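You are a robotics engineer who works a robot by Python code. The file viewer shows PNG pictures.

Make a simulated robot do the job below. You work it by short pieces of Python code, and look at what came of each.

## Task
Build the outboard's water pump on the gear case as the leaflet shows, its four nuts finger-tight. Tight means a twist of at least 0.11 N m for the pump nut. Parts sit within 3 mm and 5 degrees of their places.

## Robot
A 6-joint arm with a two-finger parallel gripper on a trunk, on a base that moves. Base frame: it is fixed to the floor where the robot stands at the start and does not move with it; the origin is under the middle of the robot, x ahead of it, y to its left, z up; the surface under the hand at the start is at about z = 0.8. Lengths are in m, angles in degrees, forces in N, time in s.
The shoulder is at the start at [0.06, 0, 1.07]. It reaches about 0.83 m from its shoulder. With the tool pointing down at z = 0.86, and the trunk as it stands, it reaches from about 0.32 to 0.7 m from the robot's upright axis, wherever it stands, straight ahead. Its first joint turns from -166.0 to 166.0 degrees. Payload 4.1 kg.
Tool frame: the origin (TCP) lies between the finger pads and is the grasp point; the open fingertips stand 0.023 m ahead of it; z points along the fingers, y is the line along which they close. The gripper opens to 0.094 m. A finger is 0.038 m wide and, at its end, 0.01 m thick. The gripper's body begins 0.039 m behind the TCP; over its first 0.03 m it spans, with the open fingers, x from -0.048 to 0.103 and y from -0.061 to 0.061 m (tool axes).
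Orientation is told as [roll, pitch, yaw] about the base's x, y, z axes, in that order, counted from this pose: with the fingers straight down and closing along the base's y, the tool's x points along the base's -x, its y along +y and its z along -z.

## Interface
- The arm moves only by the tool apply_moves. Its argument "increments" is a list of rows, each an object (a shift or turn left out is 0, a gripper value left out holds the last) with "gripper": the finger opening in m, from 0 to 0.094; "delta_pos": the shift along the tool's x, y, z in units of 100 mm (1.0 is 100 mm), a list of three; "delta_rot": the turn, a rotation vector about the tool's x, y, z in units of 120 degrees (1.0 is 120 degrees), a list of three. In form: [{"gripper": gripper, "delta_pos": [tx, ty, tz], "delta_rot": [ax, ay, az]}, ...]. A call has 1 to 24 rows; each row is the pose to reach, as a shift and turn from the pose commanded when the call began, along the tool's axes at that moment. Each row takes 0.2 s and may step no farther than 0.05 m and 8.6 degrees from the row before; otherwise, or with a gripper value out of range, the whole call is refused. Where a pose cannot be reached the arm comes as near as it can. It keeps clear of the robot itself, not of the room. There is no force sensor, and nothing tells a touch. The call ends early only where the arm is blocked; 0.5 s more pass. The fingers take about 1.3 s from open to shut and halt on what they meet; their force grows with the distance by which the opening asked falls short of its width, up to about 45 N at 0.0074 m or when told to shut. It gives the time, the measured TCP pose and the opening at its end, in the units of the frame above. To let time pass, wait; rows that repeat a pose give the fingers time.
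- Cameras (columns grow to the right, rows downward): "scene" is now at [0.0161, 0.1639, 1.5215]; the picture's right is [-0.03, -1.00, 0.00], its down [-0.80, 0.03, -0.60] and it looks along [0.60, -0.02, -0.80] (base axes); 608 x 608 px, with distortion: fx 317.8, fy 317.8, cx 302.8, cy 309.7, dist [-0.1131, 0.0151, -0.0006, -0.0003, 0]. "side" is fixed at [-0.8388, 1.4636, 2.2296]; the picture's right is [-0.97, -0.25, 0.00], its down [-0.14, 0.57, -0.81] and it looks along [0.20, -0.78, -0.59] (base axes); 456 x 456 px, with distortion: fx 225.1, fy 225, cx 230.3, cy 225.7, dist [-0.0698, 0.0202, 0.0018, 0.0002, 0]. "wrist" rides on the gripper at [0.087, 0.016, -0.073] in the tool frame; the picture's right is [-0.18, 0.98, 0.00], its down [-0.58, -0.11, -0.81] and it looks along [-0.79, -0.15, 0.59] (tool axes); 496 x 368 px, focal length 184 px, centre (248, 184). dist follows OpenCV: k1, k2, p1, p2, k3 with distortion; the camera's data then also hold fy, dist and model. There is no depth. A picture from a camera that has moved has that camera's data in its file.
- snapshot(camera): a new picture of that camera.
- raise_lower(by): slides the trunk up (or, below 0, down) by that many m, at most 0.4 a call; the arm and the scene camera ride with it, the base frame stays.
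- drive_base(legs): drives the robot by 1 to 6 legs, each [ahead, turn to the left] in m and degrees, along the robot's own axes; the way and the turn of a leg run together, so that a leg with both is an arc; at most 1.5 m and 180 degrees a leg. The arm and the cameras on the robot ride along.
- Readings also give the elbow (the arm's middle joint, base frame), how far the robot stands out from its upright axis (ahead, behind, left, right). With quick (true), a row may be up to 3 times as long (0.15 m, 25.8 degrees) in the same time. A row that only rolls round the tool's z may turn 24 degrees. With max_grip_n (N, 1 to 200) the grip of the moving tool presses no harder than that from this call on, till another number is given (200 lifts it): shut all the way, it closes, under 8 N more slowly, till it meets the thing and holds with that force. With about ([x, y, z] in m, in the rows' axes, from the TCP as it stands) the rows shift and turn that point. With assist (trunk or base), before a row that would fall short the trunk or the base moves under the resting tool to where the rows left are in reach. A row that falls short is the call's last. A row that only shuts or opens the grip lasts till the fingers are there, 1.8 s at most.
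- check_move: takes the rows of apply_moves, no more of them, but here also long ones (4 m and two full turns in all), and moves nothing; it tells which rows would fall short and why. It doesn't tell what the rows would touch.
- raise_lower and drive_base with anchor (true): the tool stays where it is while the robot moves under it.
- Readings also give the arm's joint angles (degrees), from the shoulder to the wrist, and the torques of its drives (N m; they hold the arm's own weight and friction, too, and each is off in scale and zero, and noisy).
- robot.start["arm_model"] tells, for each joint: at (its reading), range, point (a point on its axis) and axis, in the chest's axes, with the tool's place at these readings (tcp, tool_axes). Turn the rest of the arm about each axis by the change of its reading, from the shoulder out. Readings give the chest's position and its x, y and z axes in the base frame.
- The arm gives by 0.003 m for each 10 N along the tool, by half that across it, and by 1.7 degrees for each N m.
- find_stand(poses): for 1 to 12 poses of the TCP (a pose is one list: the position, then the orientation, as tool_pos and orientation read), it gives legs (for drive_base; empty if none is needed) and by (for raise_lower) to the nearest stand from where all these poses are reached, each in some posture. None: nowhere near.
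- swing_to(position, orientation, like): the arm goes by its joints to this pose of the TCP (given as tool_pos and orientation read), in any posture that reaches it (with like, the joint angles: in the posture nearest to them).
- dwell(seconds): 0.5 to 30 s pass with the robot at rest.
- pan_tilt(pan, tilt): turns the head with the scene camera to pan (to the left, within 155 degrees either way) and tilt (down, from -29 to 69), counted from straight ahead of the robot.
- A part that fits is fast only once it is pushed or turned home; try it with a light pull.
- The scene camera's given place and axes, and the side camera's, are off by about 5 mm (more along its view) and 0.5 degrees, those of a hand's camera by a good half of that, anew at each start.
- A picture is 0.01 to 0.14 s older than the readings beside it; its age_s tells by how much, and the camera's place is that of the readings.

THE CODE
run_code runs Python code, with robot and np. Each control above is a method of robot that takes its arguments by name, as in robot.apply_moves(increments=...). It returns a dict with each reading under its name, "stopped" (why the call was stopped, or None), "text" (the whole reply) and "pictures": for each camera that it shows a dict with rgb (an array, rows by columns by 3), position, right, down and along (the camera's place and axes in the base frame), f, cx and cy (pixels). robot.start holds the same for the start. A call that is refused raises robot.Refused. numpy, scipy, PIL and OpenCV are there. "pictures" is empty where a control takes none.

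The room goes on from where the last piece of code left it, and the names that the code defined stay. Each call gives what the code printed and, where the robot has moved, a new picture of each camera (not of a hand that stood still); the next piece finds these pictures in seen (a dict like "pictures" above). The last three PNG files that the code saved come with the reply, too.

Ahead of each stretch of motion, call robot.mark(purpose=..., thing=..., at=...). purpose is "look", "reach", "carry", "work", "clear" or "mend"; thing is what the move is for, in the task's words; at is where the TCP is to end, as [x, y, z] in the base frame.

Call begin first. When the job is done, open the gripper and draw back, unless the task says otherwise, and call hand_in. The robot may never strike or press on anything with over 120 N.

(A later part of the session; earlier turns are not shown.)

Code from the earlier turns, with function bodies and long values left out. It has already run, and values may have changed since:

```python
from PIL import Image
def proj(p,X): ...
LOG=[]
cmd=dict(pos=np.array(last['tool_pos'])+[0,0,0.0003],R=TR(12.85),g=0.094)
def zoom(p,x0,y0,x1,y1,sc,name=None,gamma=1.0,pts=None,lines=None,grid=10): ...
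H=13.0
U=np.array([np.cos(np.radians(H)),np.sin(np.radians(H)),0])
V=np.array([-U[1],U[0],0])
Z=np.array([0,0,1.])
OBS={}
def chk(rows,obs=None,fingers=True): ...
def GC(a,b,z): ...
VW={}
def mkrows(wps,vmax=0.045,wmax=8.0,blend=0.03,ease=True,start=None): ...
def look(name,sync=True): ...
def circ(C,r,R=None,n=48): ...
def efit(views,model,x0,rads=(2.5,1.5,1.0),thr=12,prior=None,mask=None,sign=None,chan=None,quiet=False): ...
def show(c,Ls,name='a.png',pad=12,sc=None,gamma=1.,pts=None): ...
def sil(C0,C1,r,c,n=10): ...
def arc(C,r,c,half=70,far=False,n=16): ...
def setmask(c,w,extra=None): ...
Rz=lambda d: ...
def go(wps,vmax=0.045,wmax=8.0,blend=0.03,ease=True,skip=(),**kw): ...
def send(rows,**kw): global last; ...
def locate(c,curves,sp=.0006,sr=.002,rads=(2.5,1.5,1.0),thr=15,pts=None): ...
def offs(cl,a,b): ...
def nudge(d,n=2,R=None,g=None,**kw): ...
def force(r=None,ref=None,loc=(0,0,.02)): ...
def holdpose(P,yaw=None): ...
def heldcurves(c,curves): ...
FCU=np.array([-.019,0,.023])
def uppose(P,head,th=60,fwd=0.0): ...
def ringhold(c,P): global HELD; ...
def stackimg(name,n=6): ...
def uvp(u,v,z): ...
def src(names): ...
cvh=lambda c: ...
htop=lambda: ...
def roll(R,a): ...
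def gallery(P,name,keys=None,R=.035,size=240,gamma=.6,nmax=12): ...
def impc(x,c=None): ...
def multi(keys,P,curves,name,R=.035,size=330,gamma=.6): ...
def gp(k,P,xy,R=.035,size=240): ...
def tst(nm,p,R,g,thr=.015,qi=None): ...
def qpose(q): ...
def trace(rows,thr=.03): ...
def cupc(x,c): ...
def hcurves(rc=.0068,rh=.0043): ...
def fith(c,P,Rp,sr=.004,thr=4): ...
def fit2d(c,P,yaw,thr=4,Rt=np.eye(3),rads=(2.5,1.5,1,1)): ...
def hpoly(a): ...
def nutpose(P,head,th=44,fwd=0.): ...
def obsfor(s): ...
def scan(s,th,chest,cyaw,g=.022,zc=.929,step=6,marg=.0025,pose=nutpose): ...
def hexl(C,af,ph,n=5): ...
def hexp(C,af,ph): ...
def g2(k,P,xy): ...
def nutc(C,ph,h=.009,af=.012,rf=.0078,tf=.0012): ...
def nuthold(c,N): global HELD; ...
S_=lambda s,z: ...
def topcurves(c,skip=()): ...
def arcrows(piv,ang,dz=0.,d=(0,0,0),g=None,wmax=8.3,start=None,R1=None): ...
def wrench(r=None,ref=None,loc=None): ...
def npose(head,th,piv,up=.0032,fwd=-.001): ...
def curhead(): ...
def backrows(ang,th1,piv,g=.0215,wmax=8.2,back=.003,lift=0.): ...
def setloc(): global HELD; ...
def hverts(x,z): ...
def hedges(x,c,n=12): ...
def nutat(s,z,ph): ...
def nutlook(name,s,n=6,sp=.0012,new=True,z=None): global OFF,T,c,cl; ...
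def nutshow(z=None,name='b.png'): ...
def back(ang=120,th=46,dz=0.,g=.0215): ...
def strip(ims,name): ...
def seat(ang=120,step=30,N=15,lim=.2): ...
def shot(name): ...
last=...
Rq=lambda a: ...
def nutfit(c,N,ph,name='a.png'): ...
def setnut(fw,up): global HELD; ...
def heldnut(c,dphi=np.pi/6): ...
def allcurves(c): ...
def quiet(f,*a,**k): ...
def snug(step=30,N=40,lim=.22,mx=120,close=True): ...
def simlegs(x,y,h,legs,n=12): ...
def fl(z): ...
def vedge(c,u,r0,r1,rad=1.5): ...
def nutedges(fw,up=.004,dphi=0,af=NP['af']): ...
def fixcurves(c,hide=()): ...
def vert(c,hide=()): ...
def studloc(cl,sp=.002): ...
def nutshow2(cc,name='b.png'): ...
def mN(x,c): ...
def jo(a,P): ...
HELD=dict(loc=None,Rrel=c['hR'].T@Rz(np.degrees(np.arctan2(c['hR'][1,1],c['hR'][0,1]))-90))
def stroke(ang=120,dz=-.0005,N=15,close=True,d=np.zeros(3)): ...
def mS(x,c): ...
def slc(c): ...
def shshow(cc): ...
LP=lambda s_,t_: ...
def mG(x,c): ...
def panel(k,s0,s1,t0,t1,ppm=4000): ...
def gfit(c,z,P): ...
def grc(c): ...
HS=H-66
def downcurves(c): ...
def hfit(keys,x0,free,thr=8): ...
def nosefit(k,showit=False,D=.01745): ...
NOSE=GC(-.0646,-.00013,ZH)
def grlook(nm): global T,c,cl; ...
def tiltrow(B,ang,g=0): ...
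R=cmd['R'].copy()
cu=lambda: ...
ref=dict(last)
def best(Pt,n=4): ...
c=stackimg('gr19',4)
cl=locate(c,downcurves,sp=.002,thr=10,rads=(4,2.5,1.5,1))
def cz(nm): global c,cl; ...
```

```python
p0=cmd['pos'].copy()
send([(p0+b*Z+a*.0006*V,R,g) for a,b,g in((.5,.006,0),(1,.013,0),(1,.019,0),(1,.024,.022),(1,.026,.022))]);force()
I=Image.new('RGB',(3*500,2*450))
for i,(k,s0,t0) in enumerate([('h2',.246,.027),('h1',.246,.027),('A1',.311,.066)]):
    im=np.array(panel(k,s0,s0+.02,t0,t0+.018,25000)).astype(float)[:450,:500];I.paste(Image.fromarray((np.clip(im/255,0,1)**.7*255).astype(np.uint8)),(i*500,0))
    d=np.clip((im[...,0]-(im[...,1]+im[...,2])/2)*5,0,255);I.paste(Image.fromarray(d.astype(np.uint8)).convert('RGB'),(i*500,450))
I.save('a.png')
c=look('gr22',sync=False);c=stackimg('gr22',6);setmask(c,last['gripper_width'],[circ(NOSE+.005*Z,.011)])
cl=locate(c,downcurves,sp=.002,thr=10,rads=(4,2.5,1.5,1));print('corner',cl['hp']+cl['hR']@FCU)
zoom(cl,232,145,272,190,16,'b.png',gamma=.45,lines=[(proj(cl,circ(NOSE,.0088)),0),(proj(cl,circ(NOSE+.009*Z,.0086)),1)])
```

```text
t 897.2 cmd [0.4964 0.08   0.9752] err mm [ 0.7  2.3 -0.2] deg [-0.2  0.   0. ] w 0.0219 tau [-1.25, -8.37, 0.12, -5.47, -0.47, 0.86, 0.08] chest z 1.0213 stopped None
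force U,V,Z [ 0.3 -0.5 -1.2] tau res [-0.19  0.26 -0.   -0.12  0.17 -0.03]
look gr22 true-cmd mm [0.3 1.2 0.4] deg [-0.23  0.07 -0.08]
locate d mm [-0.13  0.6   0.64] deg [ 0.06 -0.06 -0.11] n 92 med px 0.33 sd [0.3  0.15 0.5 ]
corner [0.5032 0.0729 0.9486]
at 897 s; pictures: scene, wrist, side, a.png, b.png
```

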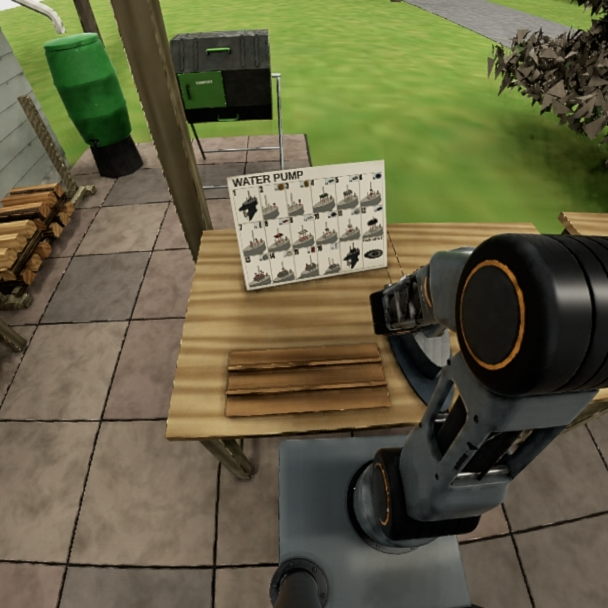

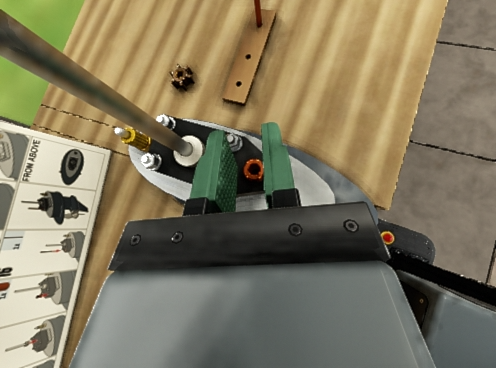

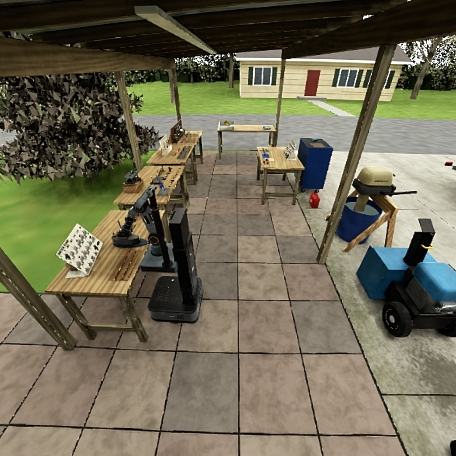

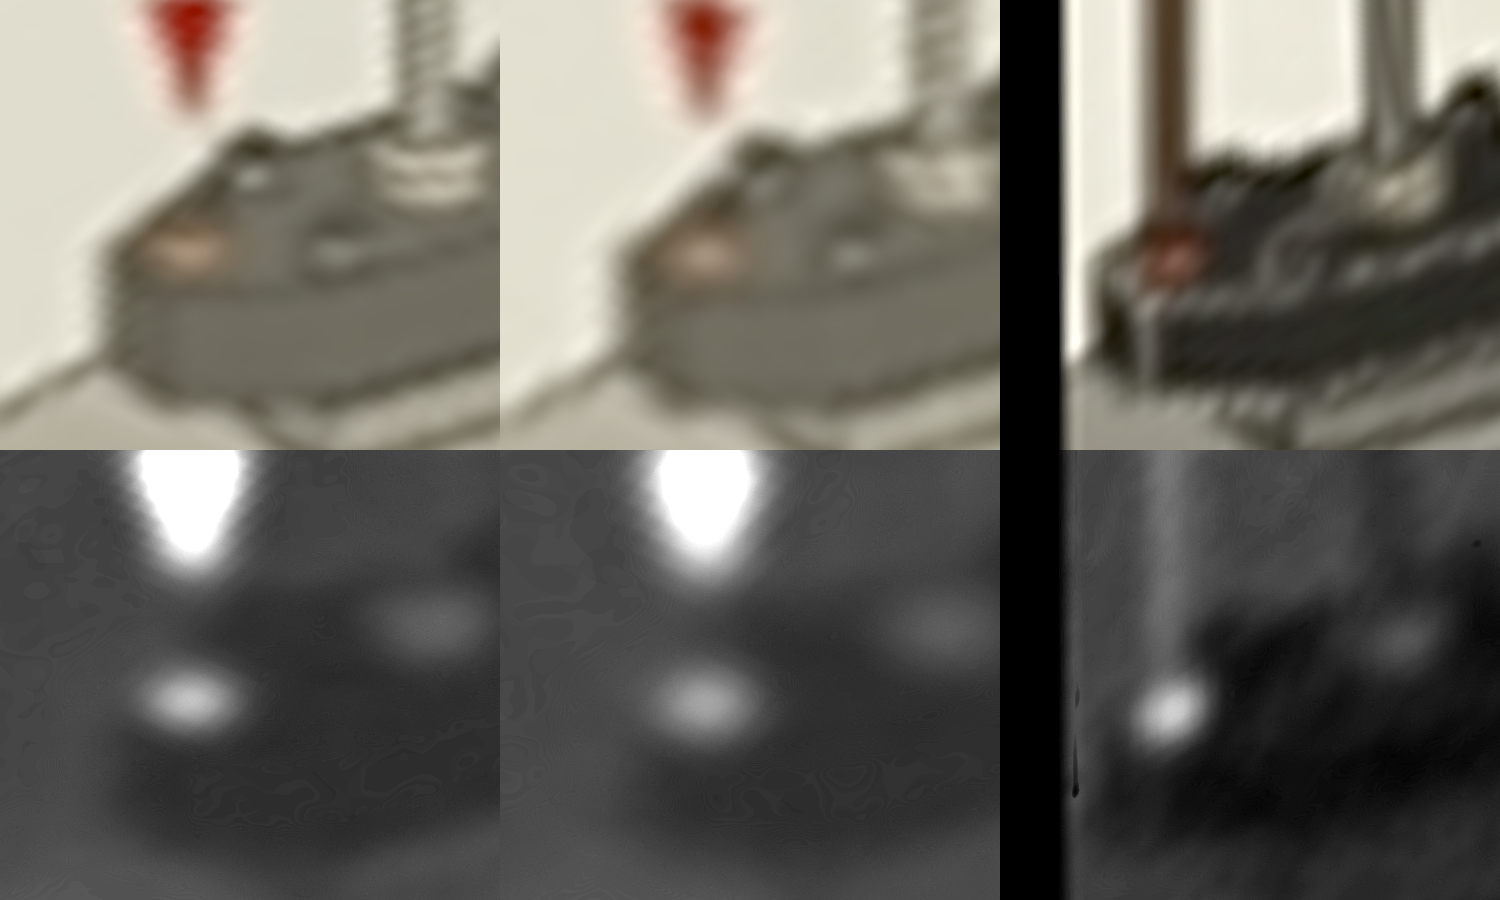

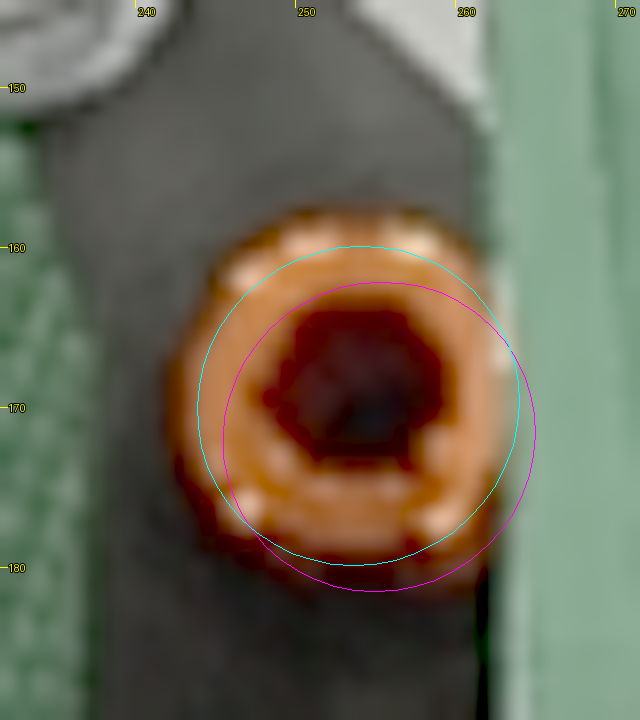

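```python
OBS['grom']=(circ(NOSE+.010*Z,.0085,n=12),0)
keys=['e1','e2','e3','d1','nr6','nr10','s5','s7','gr4']
vs=[VW[k].get('cl',VW[k]['cal']) for k in keys]
def mT(x,c):
    C0=np.array([x[0],x[1],.812]);C1=np.array([x[0]+x[4],x[1]+x[5],x[3]]);return sil(C0+.03*(C1-C0),C0+.95*(C1-C0),x[2],c,14)+[circ(C1,x[2],n=16)]
xt=efit(vs,mT,[.653,-.159,.0045,.91,0,0],rads=(4,3,2,1.5),thr=12,prior=[.003,.003,.002,.005,.003,.003])
ims=[show(cc,mT(xt,cc)+[(circ([xt[0],xt[1],.812],xt[2]),1)],None,pad=8,gamma=.8,sc=sc) for cc,sc in((vs[0],4),(vs[4],6),(vs[6],10))]
I=Image.new('RGB',(sum(i.width for i in ims),max(i.height for i in ims)));x=0
for i in ims: I.paste(i,(x,0));x+=i.width
I.save('a.png')
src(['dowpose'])
```

```text
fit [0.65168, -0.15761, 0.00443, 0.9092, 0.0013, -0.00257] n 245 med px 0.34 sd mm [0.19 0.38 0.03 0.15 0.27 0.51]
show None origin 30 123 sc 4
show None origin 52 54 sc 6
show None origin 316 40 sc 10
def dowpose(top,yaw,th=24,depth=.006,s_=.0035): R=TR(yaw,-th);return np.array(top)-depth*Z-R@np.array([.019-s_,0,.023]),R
at 897 s; pictures: a.png
```

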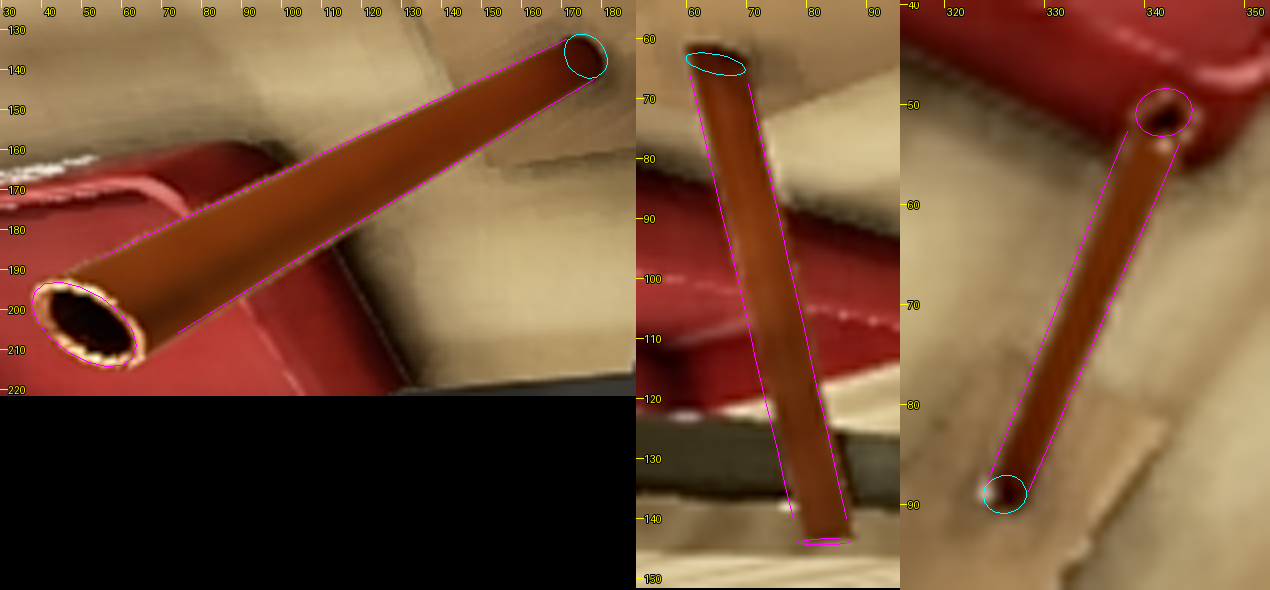

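```python
TH=14;HG=H-68;TT=np.array([.6527,-.1595,.91])
OBS['tube']=(np.array([[.6522,-.159,z] for z in np.linspace(.81,.91,21)]),.0045)
wps=[uppose(GC(-.066,-.02,.975),H-68,57)+(.024,),uppose(GC(-.055,-.11,.985),HG,38)+(.024,),uppose(TT+.04*Z,HG,TH+3,-.03)+(.024,),uppose(TT+.014*Z,HG,TH,-.018)+(.024,)]
rows=mkrows(wps,vmax=.044,blend=.025);print(chk(rows));trace(rows)
tst('grip',*uppose(TT-.022*Z,HG,TH,-.018),.024)
for hh in(-45,-52,-60):
    for th in(TH,TH-8,TH+8): tst('in %d %d'%(hh,th),*uppose(NOSE+(.1-.022)*Z,H+hh,th,-.018),.02,thr=.03)
```

```text
rows 12 ik 0 q end [  41.1   41.3    0.    73.6   -7.5   52.6 -150.8] max step 23.1 clear {'tube': (0.0169, 'finger', 11), 'shaft': (0.0253, 'body', 2), 'studs': (0.0255, 'finger', 0), 'stack': (0.0316, 'finger', 0), 'nuts': (0.0263, 'finger', 0), 'sling': (0.0393, 'finger', 0), 'grom': (0.0214, 'finger', 0)}
True
0 [-0.07   0.001  0.985] [  2.5   1.8   0.  144.  -93.4  50.3 -40.5]  {'studs': (0.0255, 'finger'), 'nuts': (0.0263, 'finger'), 'grom': (0.0214, 'finger')}
1 [-0.068 -0.017  1.002] [  6.9  -1.3   0.  141.1 -87.1  45.8 -50.9]  {}
2 [-0.063 -0.054  1.008] [ 16.4  -1.1   0.  135.4 -77.   36.3 -67.9]  {'shaft': (0.0253, 'body')}
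3 [-0.057 -0.093  1.013] [ 24.7   1.6   0.  128.  -59.2  30.9 -91. ]  {}
4 [-0.044 -0.129  1.01 ] [  30.4    7.5    0.   119.   -41.6   30.6 -111.8]  {}
5 [-0.024 -0.163  1.   ] [  34.    15.3    0.   108.8  -28.6   33.5 -126.7]  {}
6 [-0.003 -0.197  0.99 ] [  37.    23.6    0.    97.2  -18.5   39.3 -138.2]  {}
7 [ 0.017 -0.231  0.981] [  39.4   32.6    0.    83.6  -11.5   47.5 -146.4]  {}
8 [ 0.025 -0.247  0.967] [  40.5   37.9    0.    76.8   -8.8   51.3 -149.4]  {}
9 [ 0.027 -0.252  0.957] [  40.9   40.1    0.    74.7   -7.9   52.1 -150.3]  {'tube': (0.0223, 'finger')}
10 [ 0.028 -0.254  0.952] [  41.1   41.     0.    73.9   -7.6   52.5 -150.7]  {'tube': (0.0182, 'finger')}
11 [ 0.028 -0.255  0.951] [  41.1   41.3    0.    73.6   -7.5   52.6 -150.8]  {'tube': (0.0169, 'finger')}
  grip         [  41.1   44.     0.    75.4   -8.    48.1 -150. ] 0.0 {'tube': (0.0074, 'finger')}
  in -45 14    [  21.6   -4.7    0.   123.9   -7.    48.  -154.1] 0.0 {}
  in -45 6     [  23.3   -0.2    0.   118.7   -2.5   55.9 -158.6] 0.0 {'shaft': (0.0197, 'rail')}
  in -45 22    [  19.6   -8.8    0.   129.1  -13.6   40.2 -147.3] 0.0 {}
  in -52 14    [  20.6   -4.2    0.   123.4   -9.2   49.  -144.9] 0.0 {'shaft': (0.0251, 'rail')}
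  in -52 6     [  22.9   -0.1    0.   118.5   -3.3   56.3 -150.8] 0.0 {'shaft': (0.0146, 'rail')}
  in -52 22    [  18.    -8.     0.   128.4  -17.4   42.1 -136.5] 0.0 {}
  in -60 14    [  19.7   -3.6    0.   122.7  -11.3   50.4 -134.8] 0.0 {'shaft': (0.02, 'rail')}
  in -60 6     [  22.5    0.2    0.   118.2   -4.2   56.8 -142. ] 0.0 {'shaft': (0.0107, 'rail')}
  in -60 22    [  16.5   -6.8    0.   127.2  -20.8   44.8 -125.1] 0.0 {}
at 897 s; pictures: none, as the robot has not moved
```

```python
robot.mark(purpose='reach',thing='copper tube',at=list(uppose(TT-.022*Z,HG,TH,-.018)[0]))
go(wps,vmax=.04,wmax=6,blend=.025)
c=look('tu1');c=stackimg('tu1',4)
def mT(x,c):
    C0=np.array([x[0],x[1],.812]);C1=np.array([x[2],x[3],.9095]);return sil(C0+.04*(C1-C0),C0+.95*(C1-C0),.0045,c,14)+[circ(C1,.0045,n=16),arc(C0,.0047,c,70)]
show(c,mT([.6517,-.158,.653,-.160],c),'a.png',pad=15,gamma=.8)
```

```text
rows 13 ik 0 q end [  41.1   41.3    0.    73.6   -7.5   52.6 -150.8] max step 19.5 clear {'tube': (0.0169, 'finger', 12), 'shaft': (0.0241, 'body', 2), 'studs': (0.0249, 'finger', 0), 'stack': (0.0311, 'finger', 0), 'nuts': (0.0258, 'finger', 0), 'sling': (0.039, 'finger', 0), 'grom': (0.0209, 'finger', 0)}
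t 900.3 cmd [ 0.6498 -0.1553  0.9509] err mm [-0.1  0.4  0.4] deg [-0.  -0.1 -0. ] w 0.0241 tau [-0.81, -20.08, -0.05, -7.88, -0.06, -0.18, 0.07] chest z 1.0213 stopped None
look tu1 true-cmd mm [-0.2  0.1  0.3] deg [-0.04 -0.15 -0.04]
show a.png origin 228 81 sc 12
at 900 s; pictures: scene, wrist, side, a.png
```

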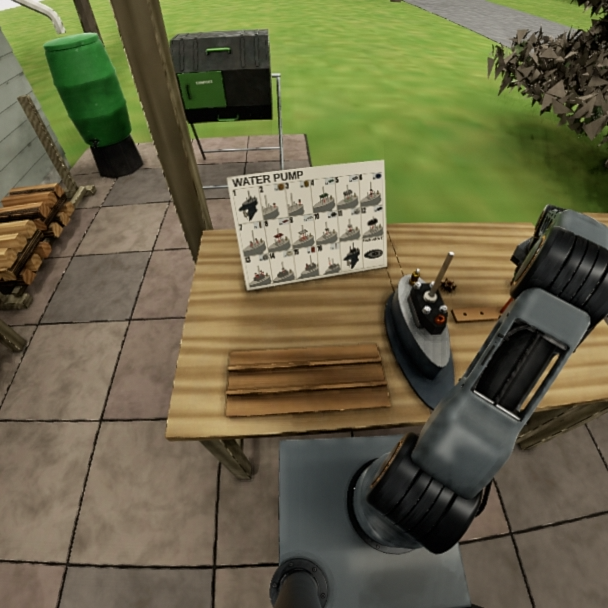

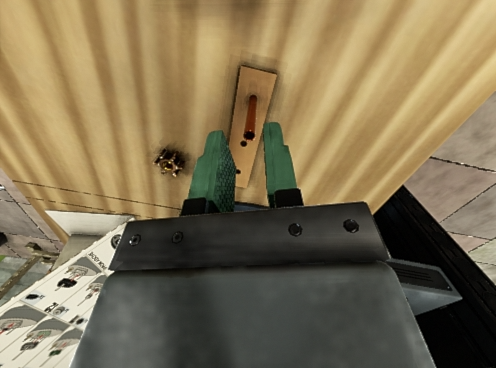

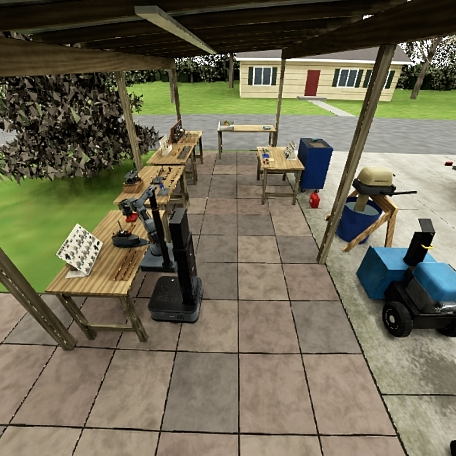

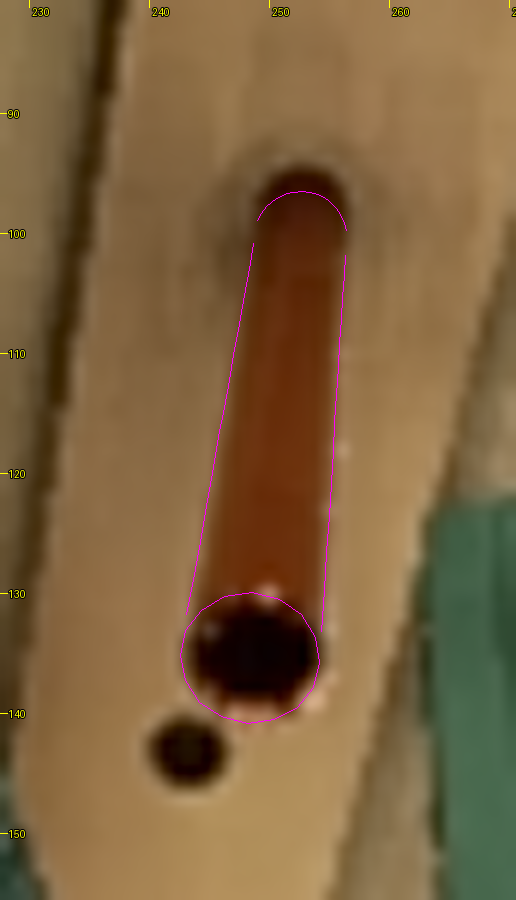

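```python
def mT(x,c):
    C0=np.array([x[0],x[1],.812]);C1=np.array([x[2],x[3],.9095]);return sil(C0+.04*(C1-C0),C0+.9*(C1-C0),.0045,c,14)+[circ(C1,.0037,n=16),arc(C0,.005,c,70)]
x=efit([c],mT,[.653,-.160,.653,-.160],rads=(3,2,1.2),thr=10);TT=np.array([x[2],x[3],.9095])
go([uppose(TT-.0225*Z,HG,TH,-.018)+(.02,)],vmax=.016)
c=look('tu2',sync=False);c=stackimg('tu2',4)
x2=efit([c],mT,x,rads=(3,2,1.2),thr=10);print('top rel. corner',(np.r_[x2[2:],.9095]-(c['hp']+c['hR']@FCU))@Rz(HG),'base',(np.r_[x2[:2],.812]-(c['hp']+c['hR']@FCU))@Rz(HG))
show(c,mT(x2,c),'a.png',pad=15,gamma=.8)
```

```text
fit [0.65249, -0.15988, 0.6527, -0.1604] n 56 med px 0.14 sd mm [0.11 0.12 0.16 0.12]
rows 7 ik 0 q end [  41.2   44.2    0.    75.3   -8.    48.1 -150.1] max step 1.5 clear {'tube': (0.0051, 'finger', 4)}
t 902.0 cmd [ 0.6498 -0.1562  0.9139] err mm [-0.2  1.1 -0. ] deg [ 0.1 -0.1 -0. ] w 0.0199 tau [-1.04, -21.0, -0.12, -7.28, -0.12, -0.26, 0.09] chest z 1.0213 stopped None
look tu2 true-cmd mm [-0.4 -0.3  0.2] deg [ 0.02 -0.13 -0.01]
fit [0.65288, -0.1596, 0.65262, -0.15919] n 53 med px 0.12 sd mm [0.11 0.11 0.09 0.16]
top rel. corner [0.0169 0.0011 0.0223] base [ 0.0174  0.001  -0.0752]
show a.png origin 224 90 sc 9
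at 902 s; pictures: scene, wrist, side, a.png
```

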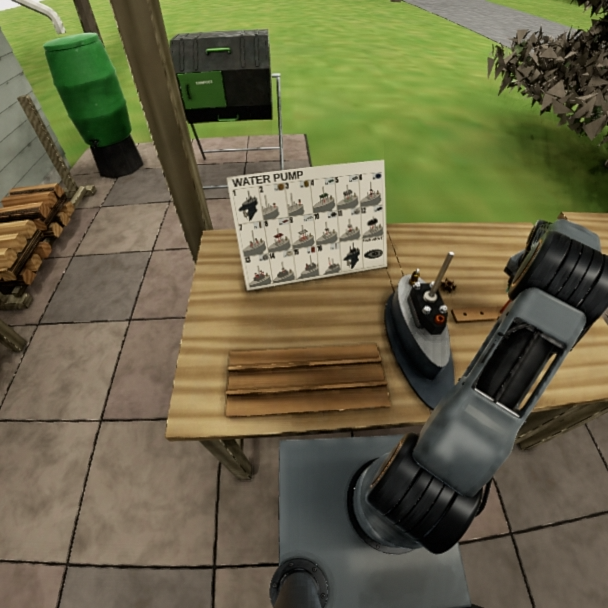

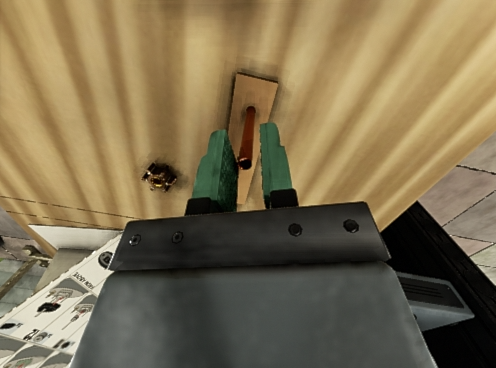

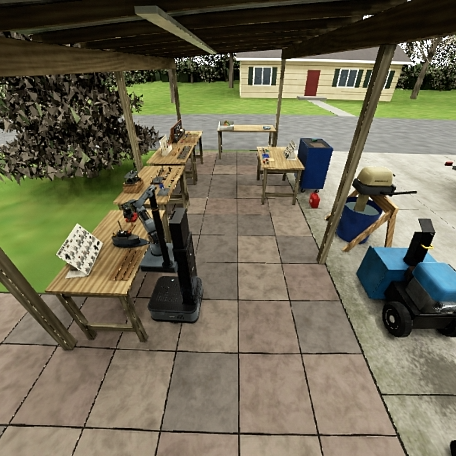

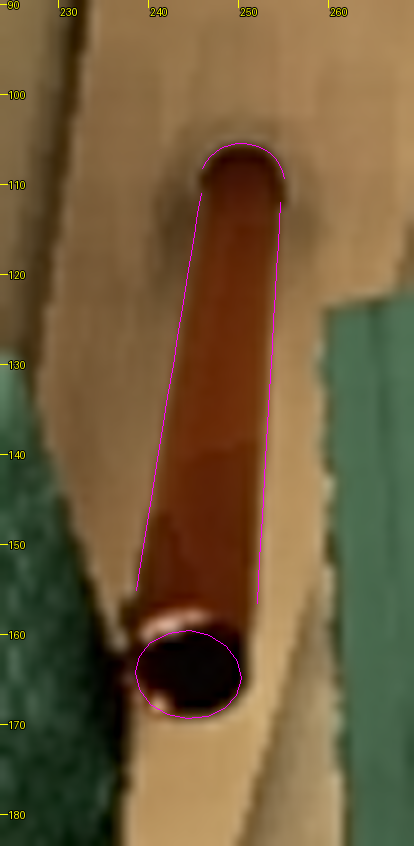

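```python
p=cmd['pos']+Rz(HG)@[0,.001,0];R=cmd['R'].copy()
send([(p,R,.02),(p,R,0)],max_grip_n=40);force()
c=look('tu3',sync=False);c=stackimg('tu3',5)
def mT2(x,c):
    C0=np.array([x[0],x[1],.812]);C1=np.array([x[2],x[3],.9095]);return sil(C0+.04*(C1-C0),C0+.6*(C1-C0),.0045,c,14)+[circ(C1,.0037,n=16),arc(C0,.005,c,70)]
x3=efit([c],mT2,x2,rads=(3,2,1.2),thr=10);Cc=c['hp']+c['hR']@FCU;print('top rel. corner',(np.r_[x3[2:],.9095]-Cc)@Rz(HG),'base',(np.r_[x3[:2],.812]-Cc)@Rz(HG))
show(c,mT2(x3,c),'a.png',pad=15,gamma=.8)
TB=np.r_[x3[:2],.8];ringhold(c,TB)
HS=H-50;GT=NOSE+.010*Z
OBS.pop('tube')
wps=[holdpose(TB+.035*Z,HG),holdpose(uvp(.585,-.27,.90),HG),holdpose(GC(-.06,-.09,.96),HS-6),holdpose(GC(-.0646,-.02,.958),HS),holdpose(GT+.008*Z,HS)]
rows=mkrows(wps,vmax=.042,blend=.02);print(chk([(p,R,.009) for p,R,g in rows]));trace(rows)
for p,R,g in rows: b=p+R@HELD['loc'];print(np.round([(b-GC(0,0,0))@U,(b-GC(0,0,0))@V,b[2]],3),end=' ')
```

```text
t 903.5 cmd [ 0.6506 -0.1556  0.9139] err mm [-0.1  0.2  0.3] deg [ 0.1 -0.1 -0. ] w 0.0074 tau [-1.02, -20.12, -0.06, -7.5, -0.17, -0.18, 0.09] chest z 1.0213 stopped None
force U,V,Z [-0.2  0.6  0.1] tau res [ 0.05  0.27 -0.26 -0.14 -0.07 -0.02]
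look tu3 true-cmd mm [-0.3 -0.3  0.1] deg [ 0.04 -0.1   0.01]
fit [0.65274, -0.16023, 0.65295, -0.15939] n 44 med px 0.16 sd mm [0.1  0.12 0.13 0.2 ]
top rel. corner [0.0173 0.0001 0.0224] base [ 0.0178 -0.0005 -0.0751]
show a.png origin 225 90 sc 9
ring in hand [-0.0228  0.0007  0.1118]
rows 13 ik 0 q end [  21.    -6.3    0.   120.6   -7.9   53.3 -148.5] max step 8.6 clear {'shaft': (0.0355, 'finger', 11)}
True
0 [ 0.029 -0.256  0.926] [  41.2   43.2    0.    74.7   -7.8   49.6 -150.4]  {}
1 [ 0.027 -0.253  0.952] [  41.1   40.7    0.    74.4   -7.4   52.3 -150.8]  {}
2 [ 0.018 -0.238  0.989] [  40.6   35.1    0.    77.3   -7.3   55.1 -150.6]  {}
3 [ 0.005 -0.215  1.019] [  39.7   28.8    0.    82.2   -7.1   56.4 -151. ]  {}
4 [-0.013 -0.181  1.033] [  38.3   21.4    0.    90.8   -6.9   55.1 -152.5]  {}
5 [-0.031 -0.147  1.048] [  36.6   14.2    0.    98.3   -6.5   54.7 -153.8]  {}
6 [-0.049 -0.113  1.063] [  34.7    7.1    0.   104.8   -6.2   55.1 -155. ]  {}
7 [-0.063 -0.077  1.073] [  31.8    0.8    0.   110.4   -6.1   55.8 -155.3]  {}
8 [-0.067 -0.036  1.073] [  26.8   -3.7    0.   115.4   -6.6   55.5 -153.6]  {}
9 [-0.068 -0.012  1.068] [  23.5   -5.7    0.   118.2   -7.1   54.9 -151.7]  {}
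10 [-0.068 -0.002  1.062] [  21.9   -6.1    0.   119.8   -7.6   53.9 -149.6]  {}
11 [-0.068  0.002  1.059] [  21.2   -6.2    0.   120.4   -7.8   53.5 -148.8]  {}
12 [-0.068  0.004  1.058] [  21.    -6.3    0.   120.6   -7.9   53.3 -148.5]  {}
[ 0.031 -0.26   0.812] [ 0.029 -0.258  0.838] [ 0.02  -0.242  0.875] [ 0.007 -0.22   0.905] [-0.01  -0.186  0.919] [-0.028 -0.151  0.934] [-0.046 -0.117  0.949] [-0.06  -0.081  0.959] [-0.063 -0.04   0.959] [-0.065 -0.016  0.954] [-0.065 -0.006  0.948] [-0.065 -0.001  0.945] [-0.065 -0.     0.944]
at 903 s; pictures: scene, wrist, side, a.png
```

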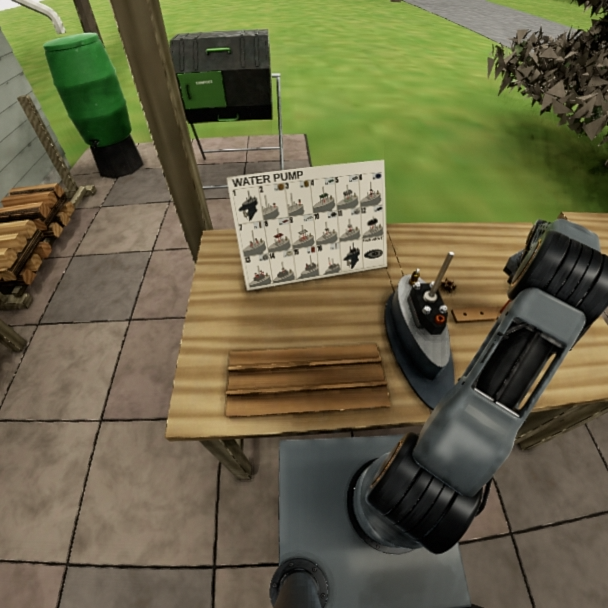

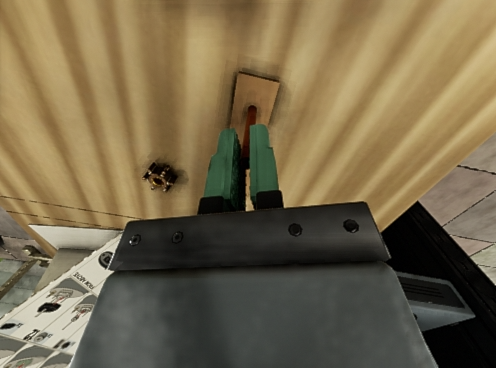

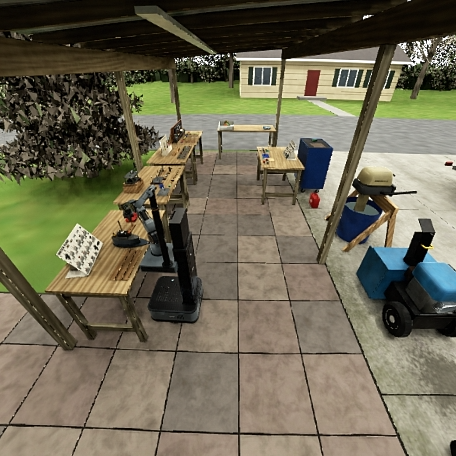

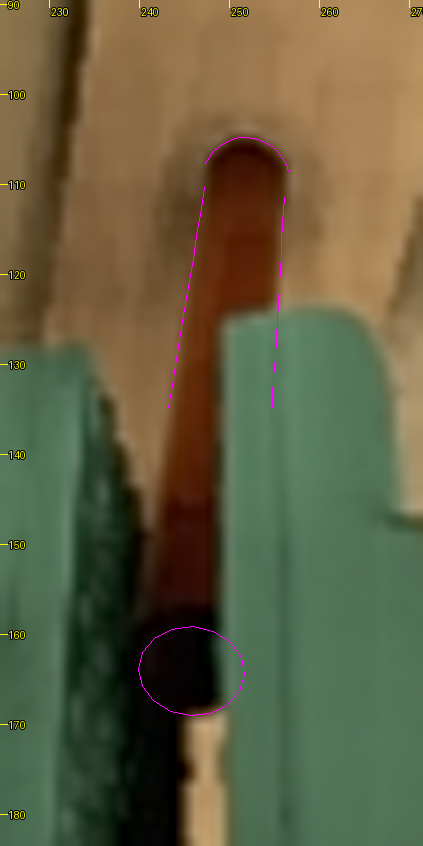

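```python
HELD['loc'][1]=.0003
Rc=cmd['R'].copy()
wps[0]=(cmd['pos']+.045*Z,Rc);wps[-1]=holdpose(GT+.008*Z,HS)
rows=[(cmd['pos']+.005*Z,Rc,0),(cmd['pos']+.016*Z,Rc,0)]+mkrows(wps,vmax=.04,blend=.015,start=dict(pos=cmd['pos']+.016*Z,R=Rc,g=0));assert chk([(p,R,.009) for p,R,g in rows])
robot.mark(purpose='carry',thing='copper tube into the grommet',at=list(holdpose(GT-.02*Z,HS)[0]))
send(rows);ref=dict(last);force()
def tuc(c): return heldcurves(c,[circ([0,0,0],.0045,n=20)])+sil(c['hp']+c['hR']@HELD['loc'],c['hp']+c['hR']@(HELD['loc']+HELD['Rrel']@[0,0,.04]),.0045,c,10)
def grom(c): return [circ(GT,.0087),circ(GT,.0052)]
c=look('tu4',sync=False);c=stackimg('tu4',6);setmask(c,last['gripper_width'],[np.vstack(tuc(c)),circ(GT,.011)])
cl=locate(c,downcurves,sp=.002,thr=10,rads=(4,2.5,1.5,1));offs(cl,-.0646,-.0005)
show(cl,downcurves(cl)+[(L,1) for L in tuc(cl)],'a.png',pad=10,gamma=.6)
def tushow(cl):
    I1=zoom(cl,236,88,268,124,16,None,gamma=.55,grid=5,lines=[(proj(cl,L),0) for L in grom(cl)]+[(proj(cl,L),1) for L in tuc(cl)]);I2=zoom(cl,236,88,268,124,16,None,gamma=.55,grid=5)
    I=Image.new('RGB',(I1.width*2,I1.height));I.paste(I1,(0,0));I.paste(I2,(I1.width,0));I.save('b.png')
tushow(cl)
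```

```text
rows 15 ik 0 q end [  20.9   -6.2    0.   120.6   -7.9   53.4 -148.5] max step 8.1 clear {'shaft': (0.0353, 'finger', 13)}
t 906.8 cmd [0.4994 0.0762 1.058 ] err mm [0.7 0.6 1.1] deg [ 0.  0. -0.] w 0.0074 tau [-1.56, -8.41, 0.13, -8.01, -0.24, -0.12, 0.15] chest z 1.0213 stopped None
force U,V,Z [ 0.3 -0.2 -2.1] tau res [-0.5  -0.78 -0.54 -0.2  -0.01  0.04]
look tu4 true-cmd mm [0.9 0.2 1.2] deg [-0.03  0.01  0.01]
locate d mm [0.78 0.46 0.4 ] deg [-0.03 -0.13 -0.16] n 160 med px 0.24 sd [0.19 0.29 0.37]
held point z 0.9456  off mm U 1.99 V 0.51
show a.png origin 143 0 sc 6
at 907 s; pictures: scene, wrist, side, a.png, b.png
```

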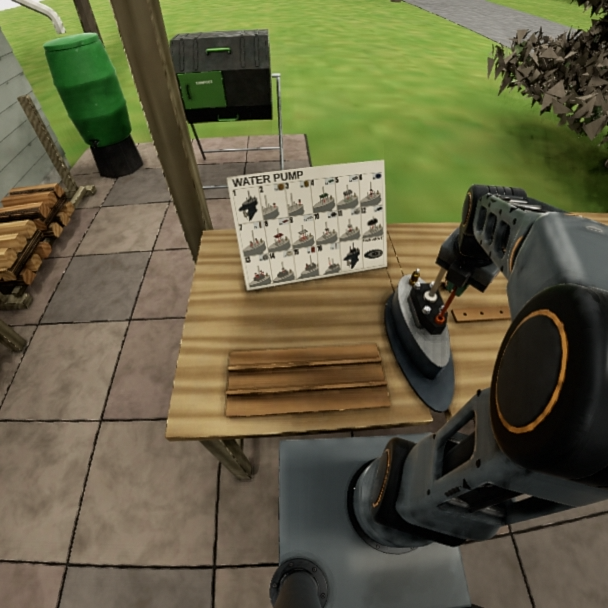

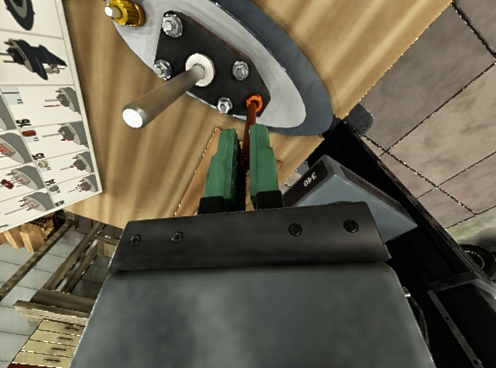

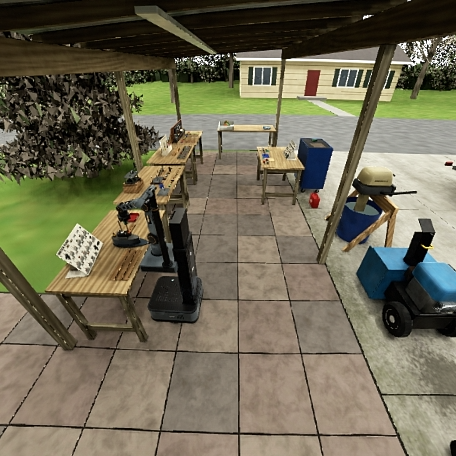

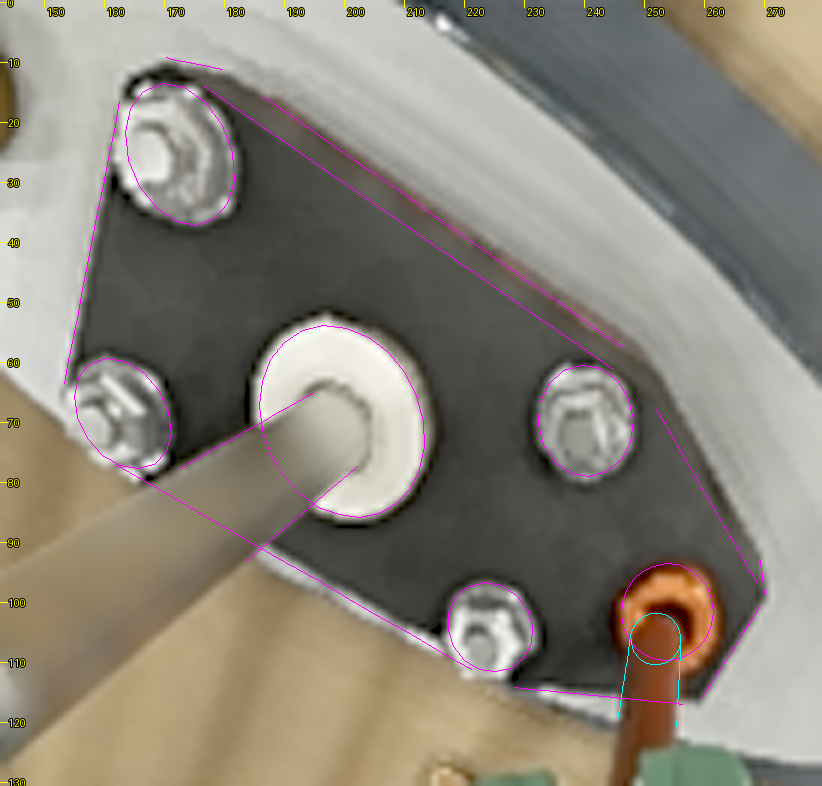

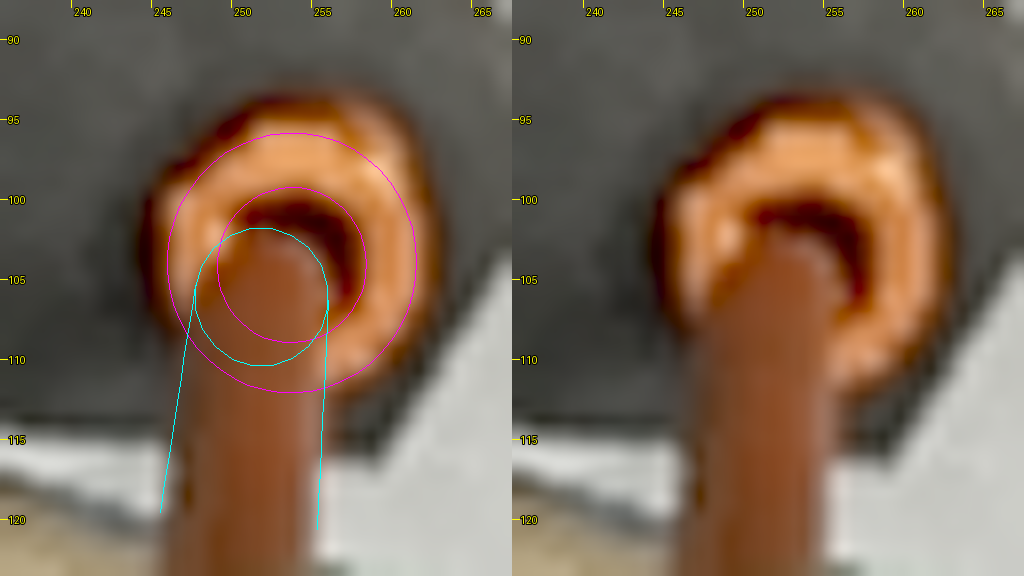

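```python
T=cl['hp']+cl['hR']@HELD['loc'];d=GT-T;d[2]=0;print(d@U,d@V)
p0=cmd['pos'].copy();R=cmd['R'].copy();dz=T[2]-(GT[2]+.002)
send([(p0+a*d-b*dz*Z,R,0) for a,b in((.6,.3),(1,.7),(1,1))]);force(ref=ref)
def tulook(nm):
    global c,cl,T,GTf
    c=look(nm,sync=False);c=stackimg(nm,6);setmask(c,last['gripper_width'],[np.vstack(tuc(c)),circ(GT,.011)])
    cl=locate(c,downcurves,sp=.002,thr=10,rads=(4,2.5,1.5,1));T=offs(cl,-.0646,-.00013)
    x=efit([cl],lambda x,c:[arc(np.array([x[0],x[1],GT[2]]),.0087,c,150,n=40)],GT[:2],rads=(2,1.3),thr=15,quiet=True);GTf=np.r_[x,GT[2]]
    print('grommet seen at',np.round([(GTf-GT)@U*1000,(GTf-GT)@V*1000],2));tushow(cl)
tulook('tu5')
```

```text
-0.0019883327053209065 -0.00014210386042806474
t 907.7 cmd [0.4975 0.0757 1.0503] err mm [-0.4  0.7  1. ] deg [-0.1  0.1 -0. ] w 0.0074 tau [-1.49, -7.88, -0.07, -7.53, -0.18, -0.3, 0.12] chest z 1.0213 stopped None
force U,V,Z [-1.2  0.5  2. ] tau res [ 0.07  0.47  0.42  0.06 -0.18 -0.03]
look tu5 true-cmd mm [ 0.2 -0.3  1.5] deg [-0.09  0.06  0.02]
locate d mm [1.14 1.48 0.24] deg [-0.05 -0.13 -0.13] n 170 med px 0.28 sd [0.19 0.28 0.35]
held point z 0.9381  off mm U -0.33 V 0.45
grommet seen at [0.49 0.21]
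at 908 s; pictures: scene, wrist, side, b.png
```

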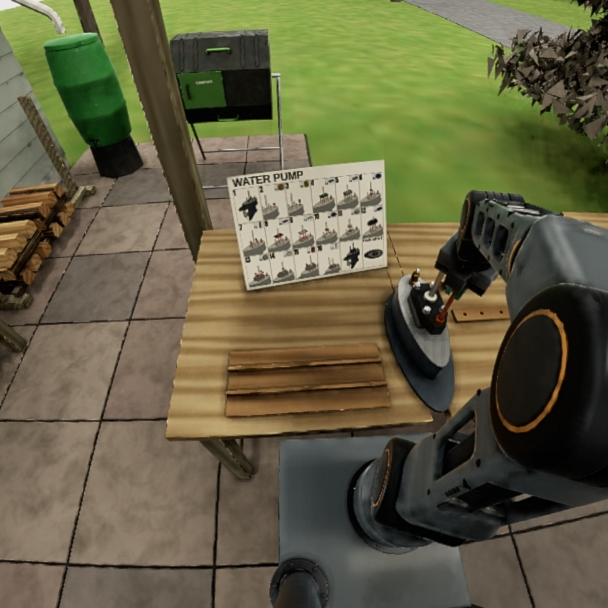

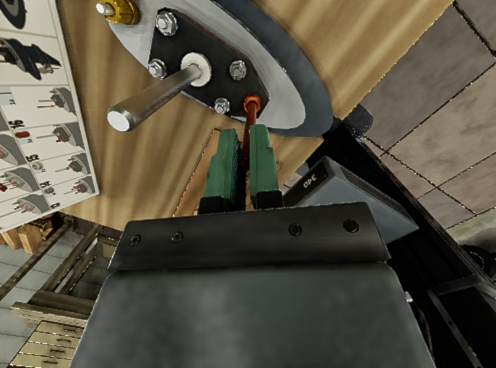

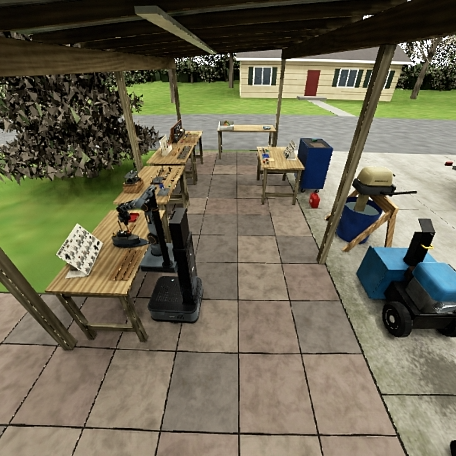

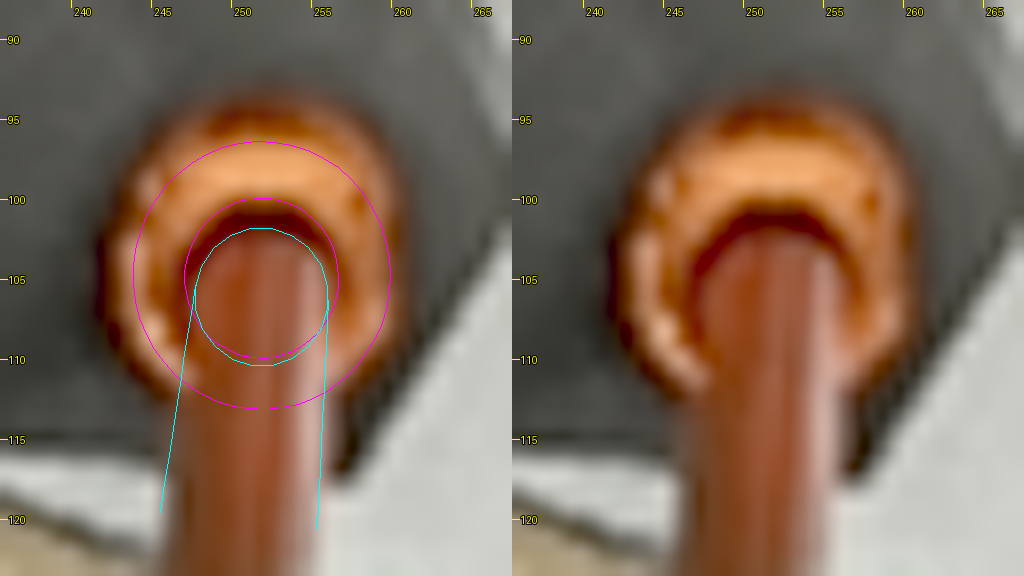

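```python
ref=dict(last);p0=cmd['pos'].copy();d=.0005*U-.0004*V
send([(p0+a*d-b*Z,R,0) for a,b in((1,.0008),(1,.0022),(1,.0038),(1,.005))]);force(ref=ref,loc=HELD['loc'])
tulook('tu6')
```

```text
t 908.8 cmd [0.4981 0.0754 1.0453] err mm [ 0.2  2.2 -0.9] deg [-0.1  0.1 -0. ] w 0.0074 tau [-1.27, -8.3, -0.06, -7.5, -0.16, -0.3, 0.11] chest z 1.0213 stopped None
force U,V,Z [ 0.1  0.1 -0.2] tau res [ 0.22 -0.26 -0.02  0.02 -0.   -0.01]
look tu6 true-cmd mm [ 1.   0.8 -1.1] deg [-0.1   0.02  0.07]
locate d mm [1.09 1.05 0.94] deg [-0.04 -0.09 -0.13] n 164 med px 0.26 sd [0.17 0.27 0.33]
held point z 0.9312  off mm U 1.02 V 0.47
grommet seen at [0.35 0.55]
at 909 s; pictures: scene, wrist, side, b.png
```

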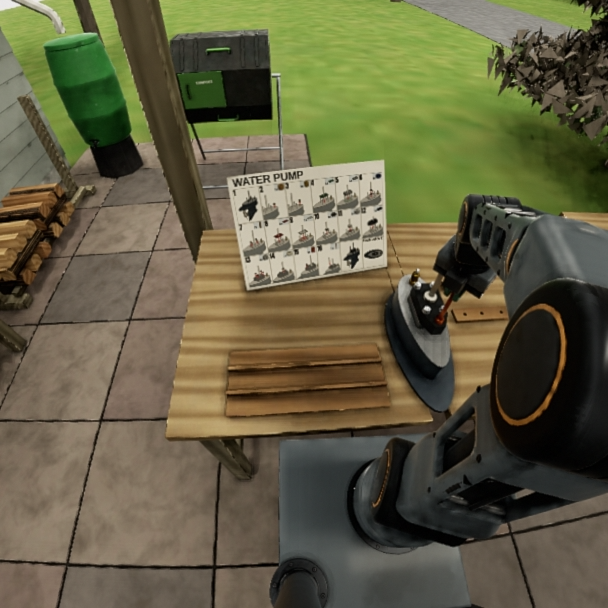

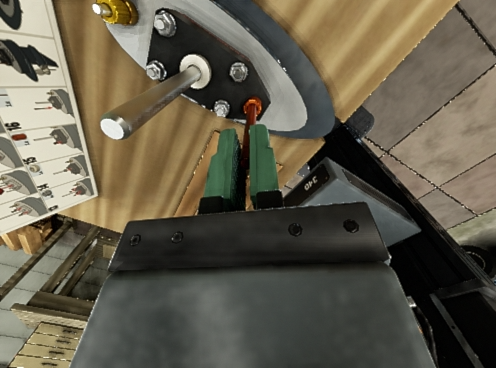

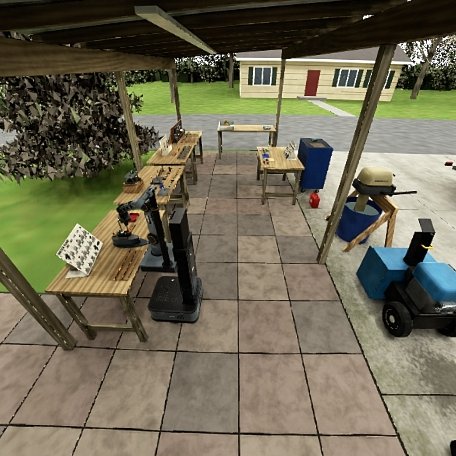

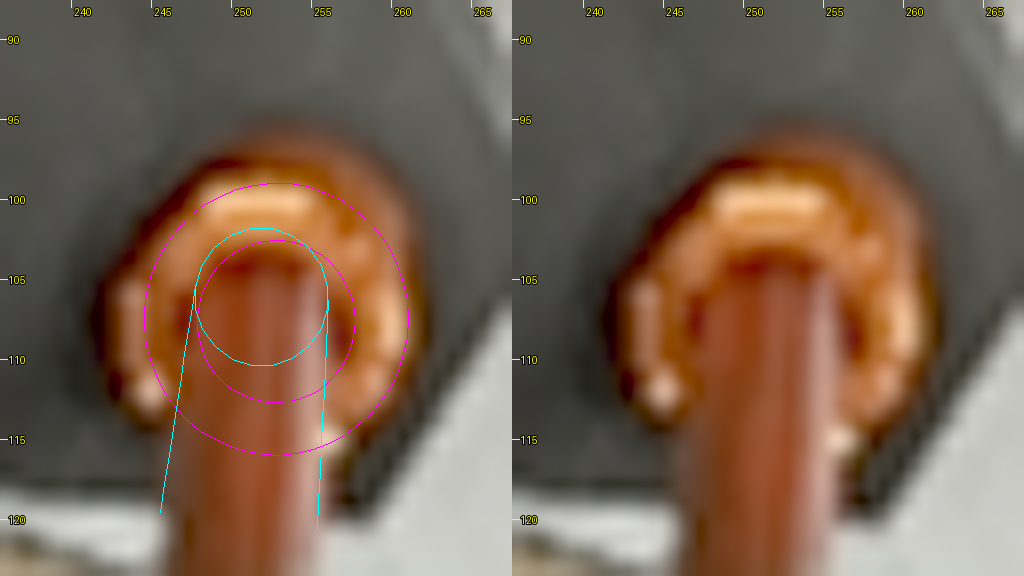

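```python
nudge(-.0005*U-.0002*V-.007*Z,4);F=force(ref=ref,loc=HELD['loc']);print('   tube end',htop())
for i in range(6):
    if F[2]>7: break
    nudge(-.003*Z,2);F=force(ref=ref,loc=HELD['loc']);print('   tube end',htop())
tulook('tu7')
```

```text
t 910.0 cmd [0.4976 0.0751 1.0383] err mm [ 0.9 -0.3  0.3] deg [-0.1  0.1 -0. ] w 0.0074 tau [-1.18, -8.82, 0.05, -7.49, -0.22, -0.25, 0.13] chest z 1.0213 stopped None
force U,V,Z [ 0.4  0.2 -0.9] tau res [ 0.31 -0.71 -0.06 -0.04  0.05  0.01]
   tube end [0.5022 0.0716 0.9246]
t 910.7 cmd [0.4976 0.0751 1.0353] err mm [1.8 2.6 0.3] deg [-0.1  0.1  0.3] w 0.0074 tau [-0.8, -8.04, -0.19, -7.29, -0.08, -0.28, 0.06] chest z 1.0213 stopped None
force U,V,Z [0.1 0.3 0.5] tau res [ 0.69  0.1   0.11  0.1   0.02 -0.06]
   tube end [0.5031 0.0745 0.9216]
t 911.4 cmd [0.4976 0.0751 1.0323] err mm [ 1.4  1.7 -0.9] deg [-0.2 -0.1  0.1] w 0.0074 tau [-1.09, -8.12, -0.27, -7.44, -0.19, -0.25, 0.11] chest z 1.0213 stopped None
force U,V,Z [ 0.3  0.3 -0.1] tau res [ 0.4   0.05 -0.06 -0.01  0.05 -0.01]
   tube end [0.503  0.0733 0.9174]
t 912.0 cmd [0.4976 0.0751 1.0293] err mm [0.5 0.9 0.1] deg [-0.3 -0.2  0.1] w 0.0074 tau [-1.34, -7.35, -0.11, -6.79, -0.25, -0.38, 0.14] chest z 1.0214 stopped None
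force U,V,Z [-0.5  0.7  2.5] tau res [ 0.15  0.86  0.57 -0.07 -0.08  0.02]
   tube end [0.5023 0.0724 0.9154]
t 913.4 cmd [0.4976 0.0751 1.0263] err mm [0.3 1.  3. ] deg [-0.3 -0.2  0.1] w 0.0074 tau [-1.36, -4.19, 0.01, -4.46, -0.12, 0.2, 0.13] chest z 1.0213 stopped None
force U,V,Z [0.5 0.3 8.7] tau res [0.13 3.99 2.9  0.06 0.5  0.01]
   tube end [0.5023 0.0724 0.9153]
look tu7 true-cmd mm [0.7 0.4 3. ] deg [-0.29 -0.26  0.05]
locate d mm [0.61 1.1  1.27] deg [-0.   -0.09 -0.16] n 172 med px 0.29 sd [0.15 0.24 0.3 ]
held point z 0.9167  off mm U 0.19 V -0.34
grommet seen at [0.36 0.11]
at 913 s; pictures: scene, wrist, side, b.png
```

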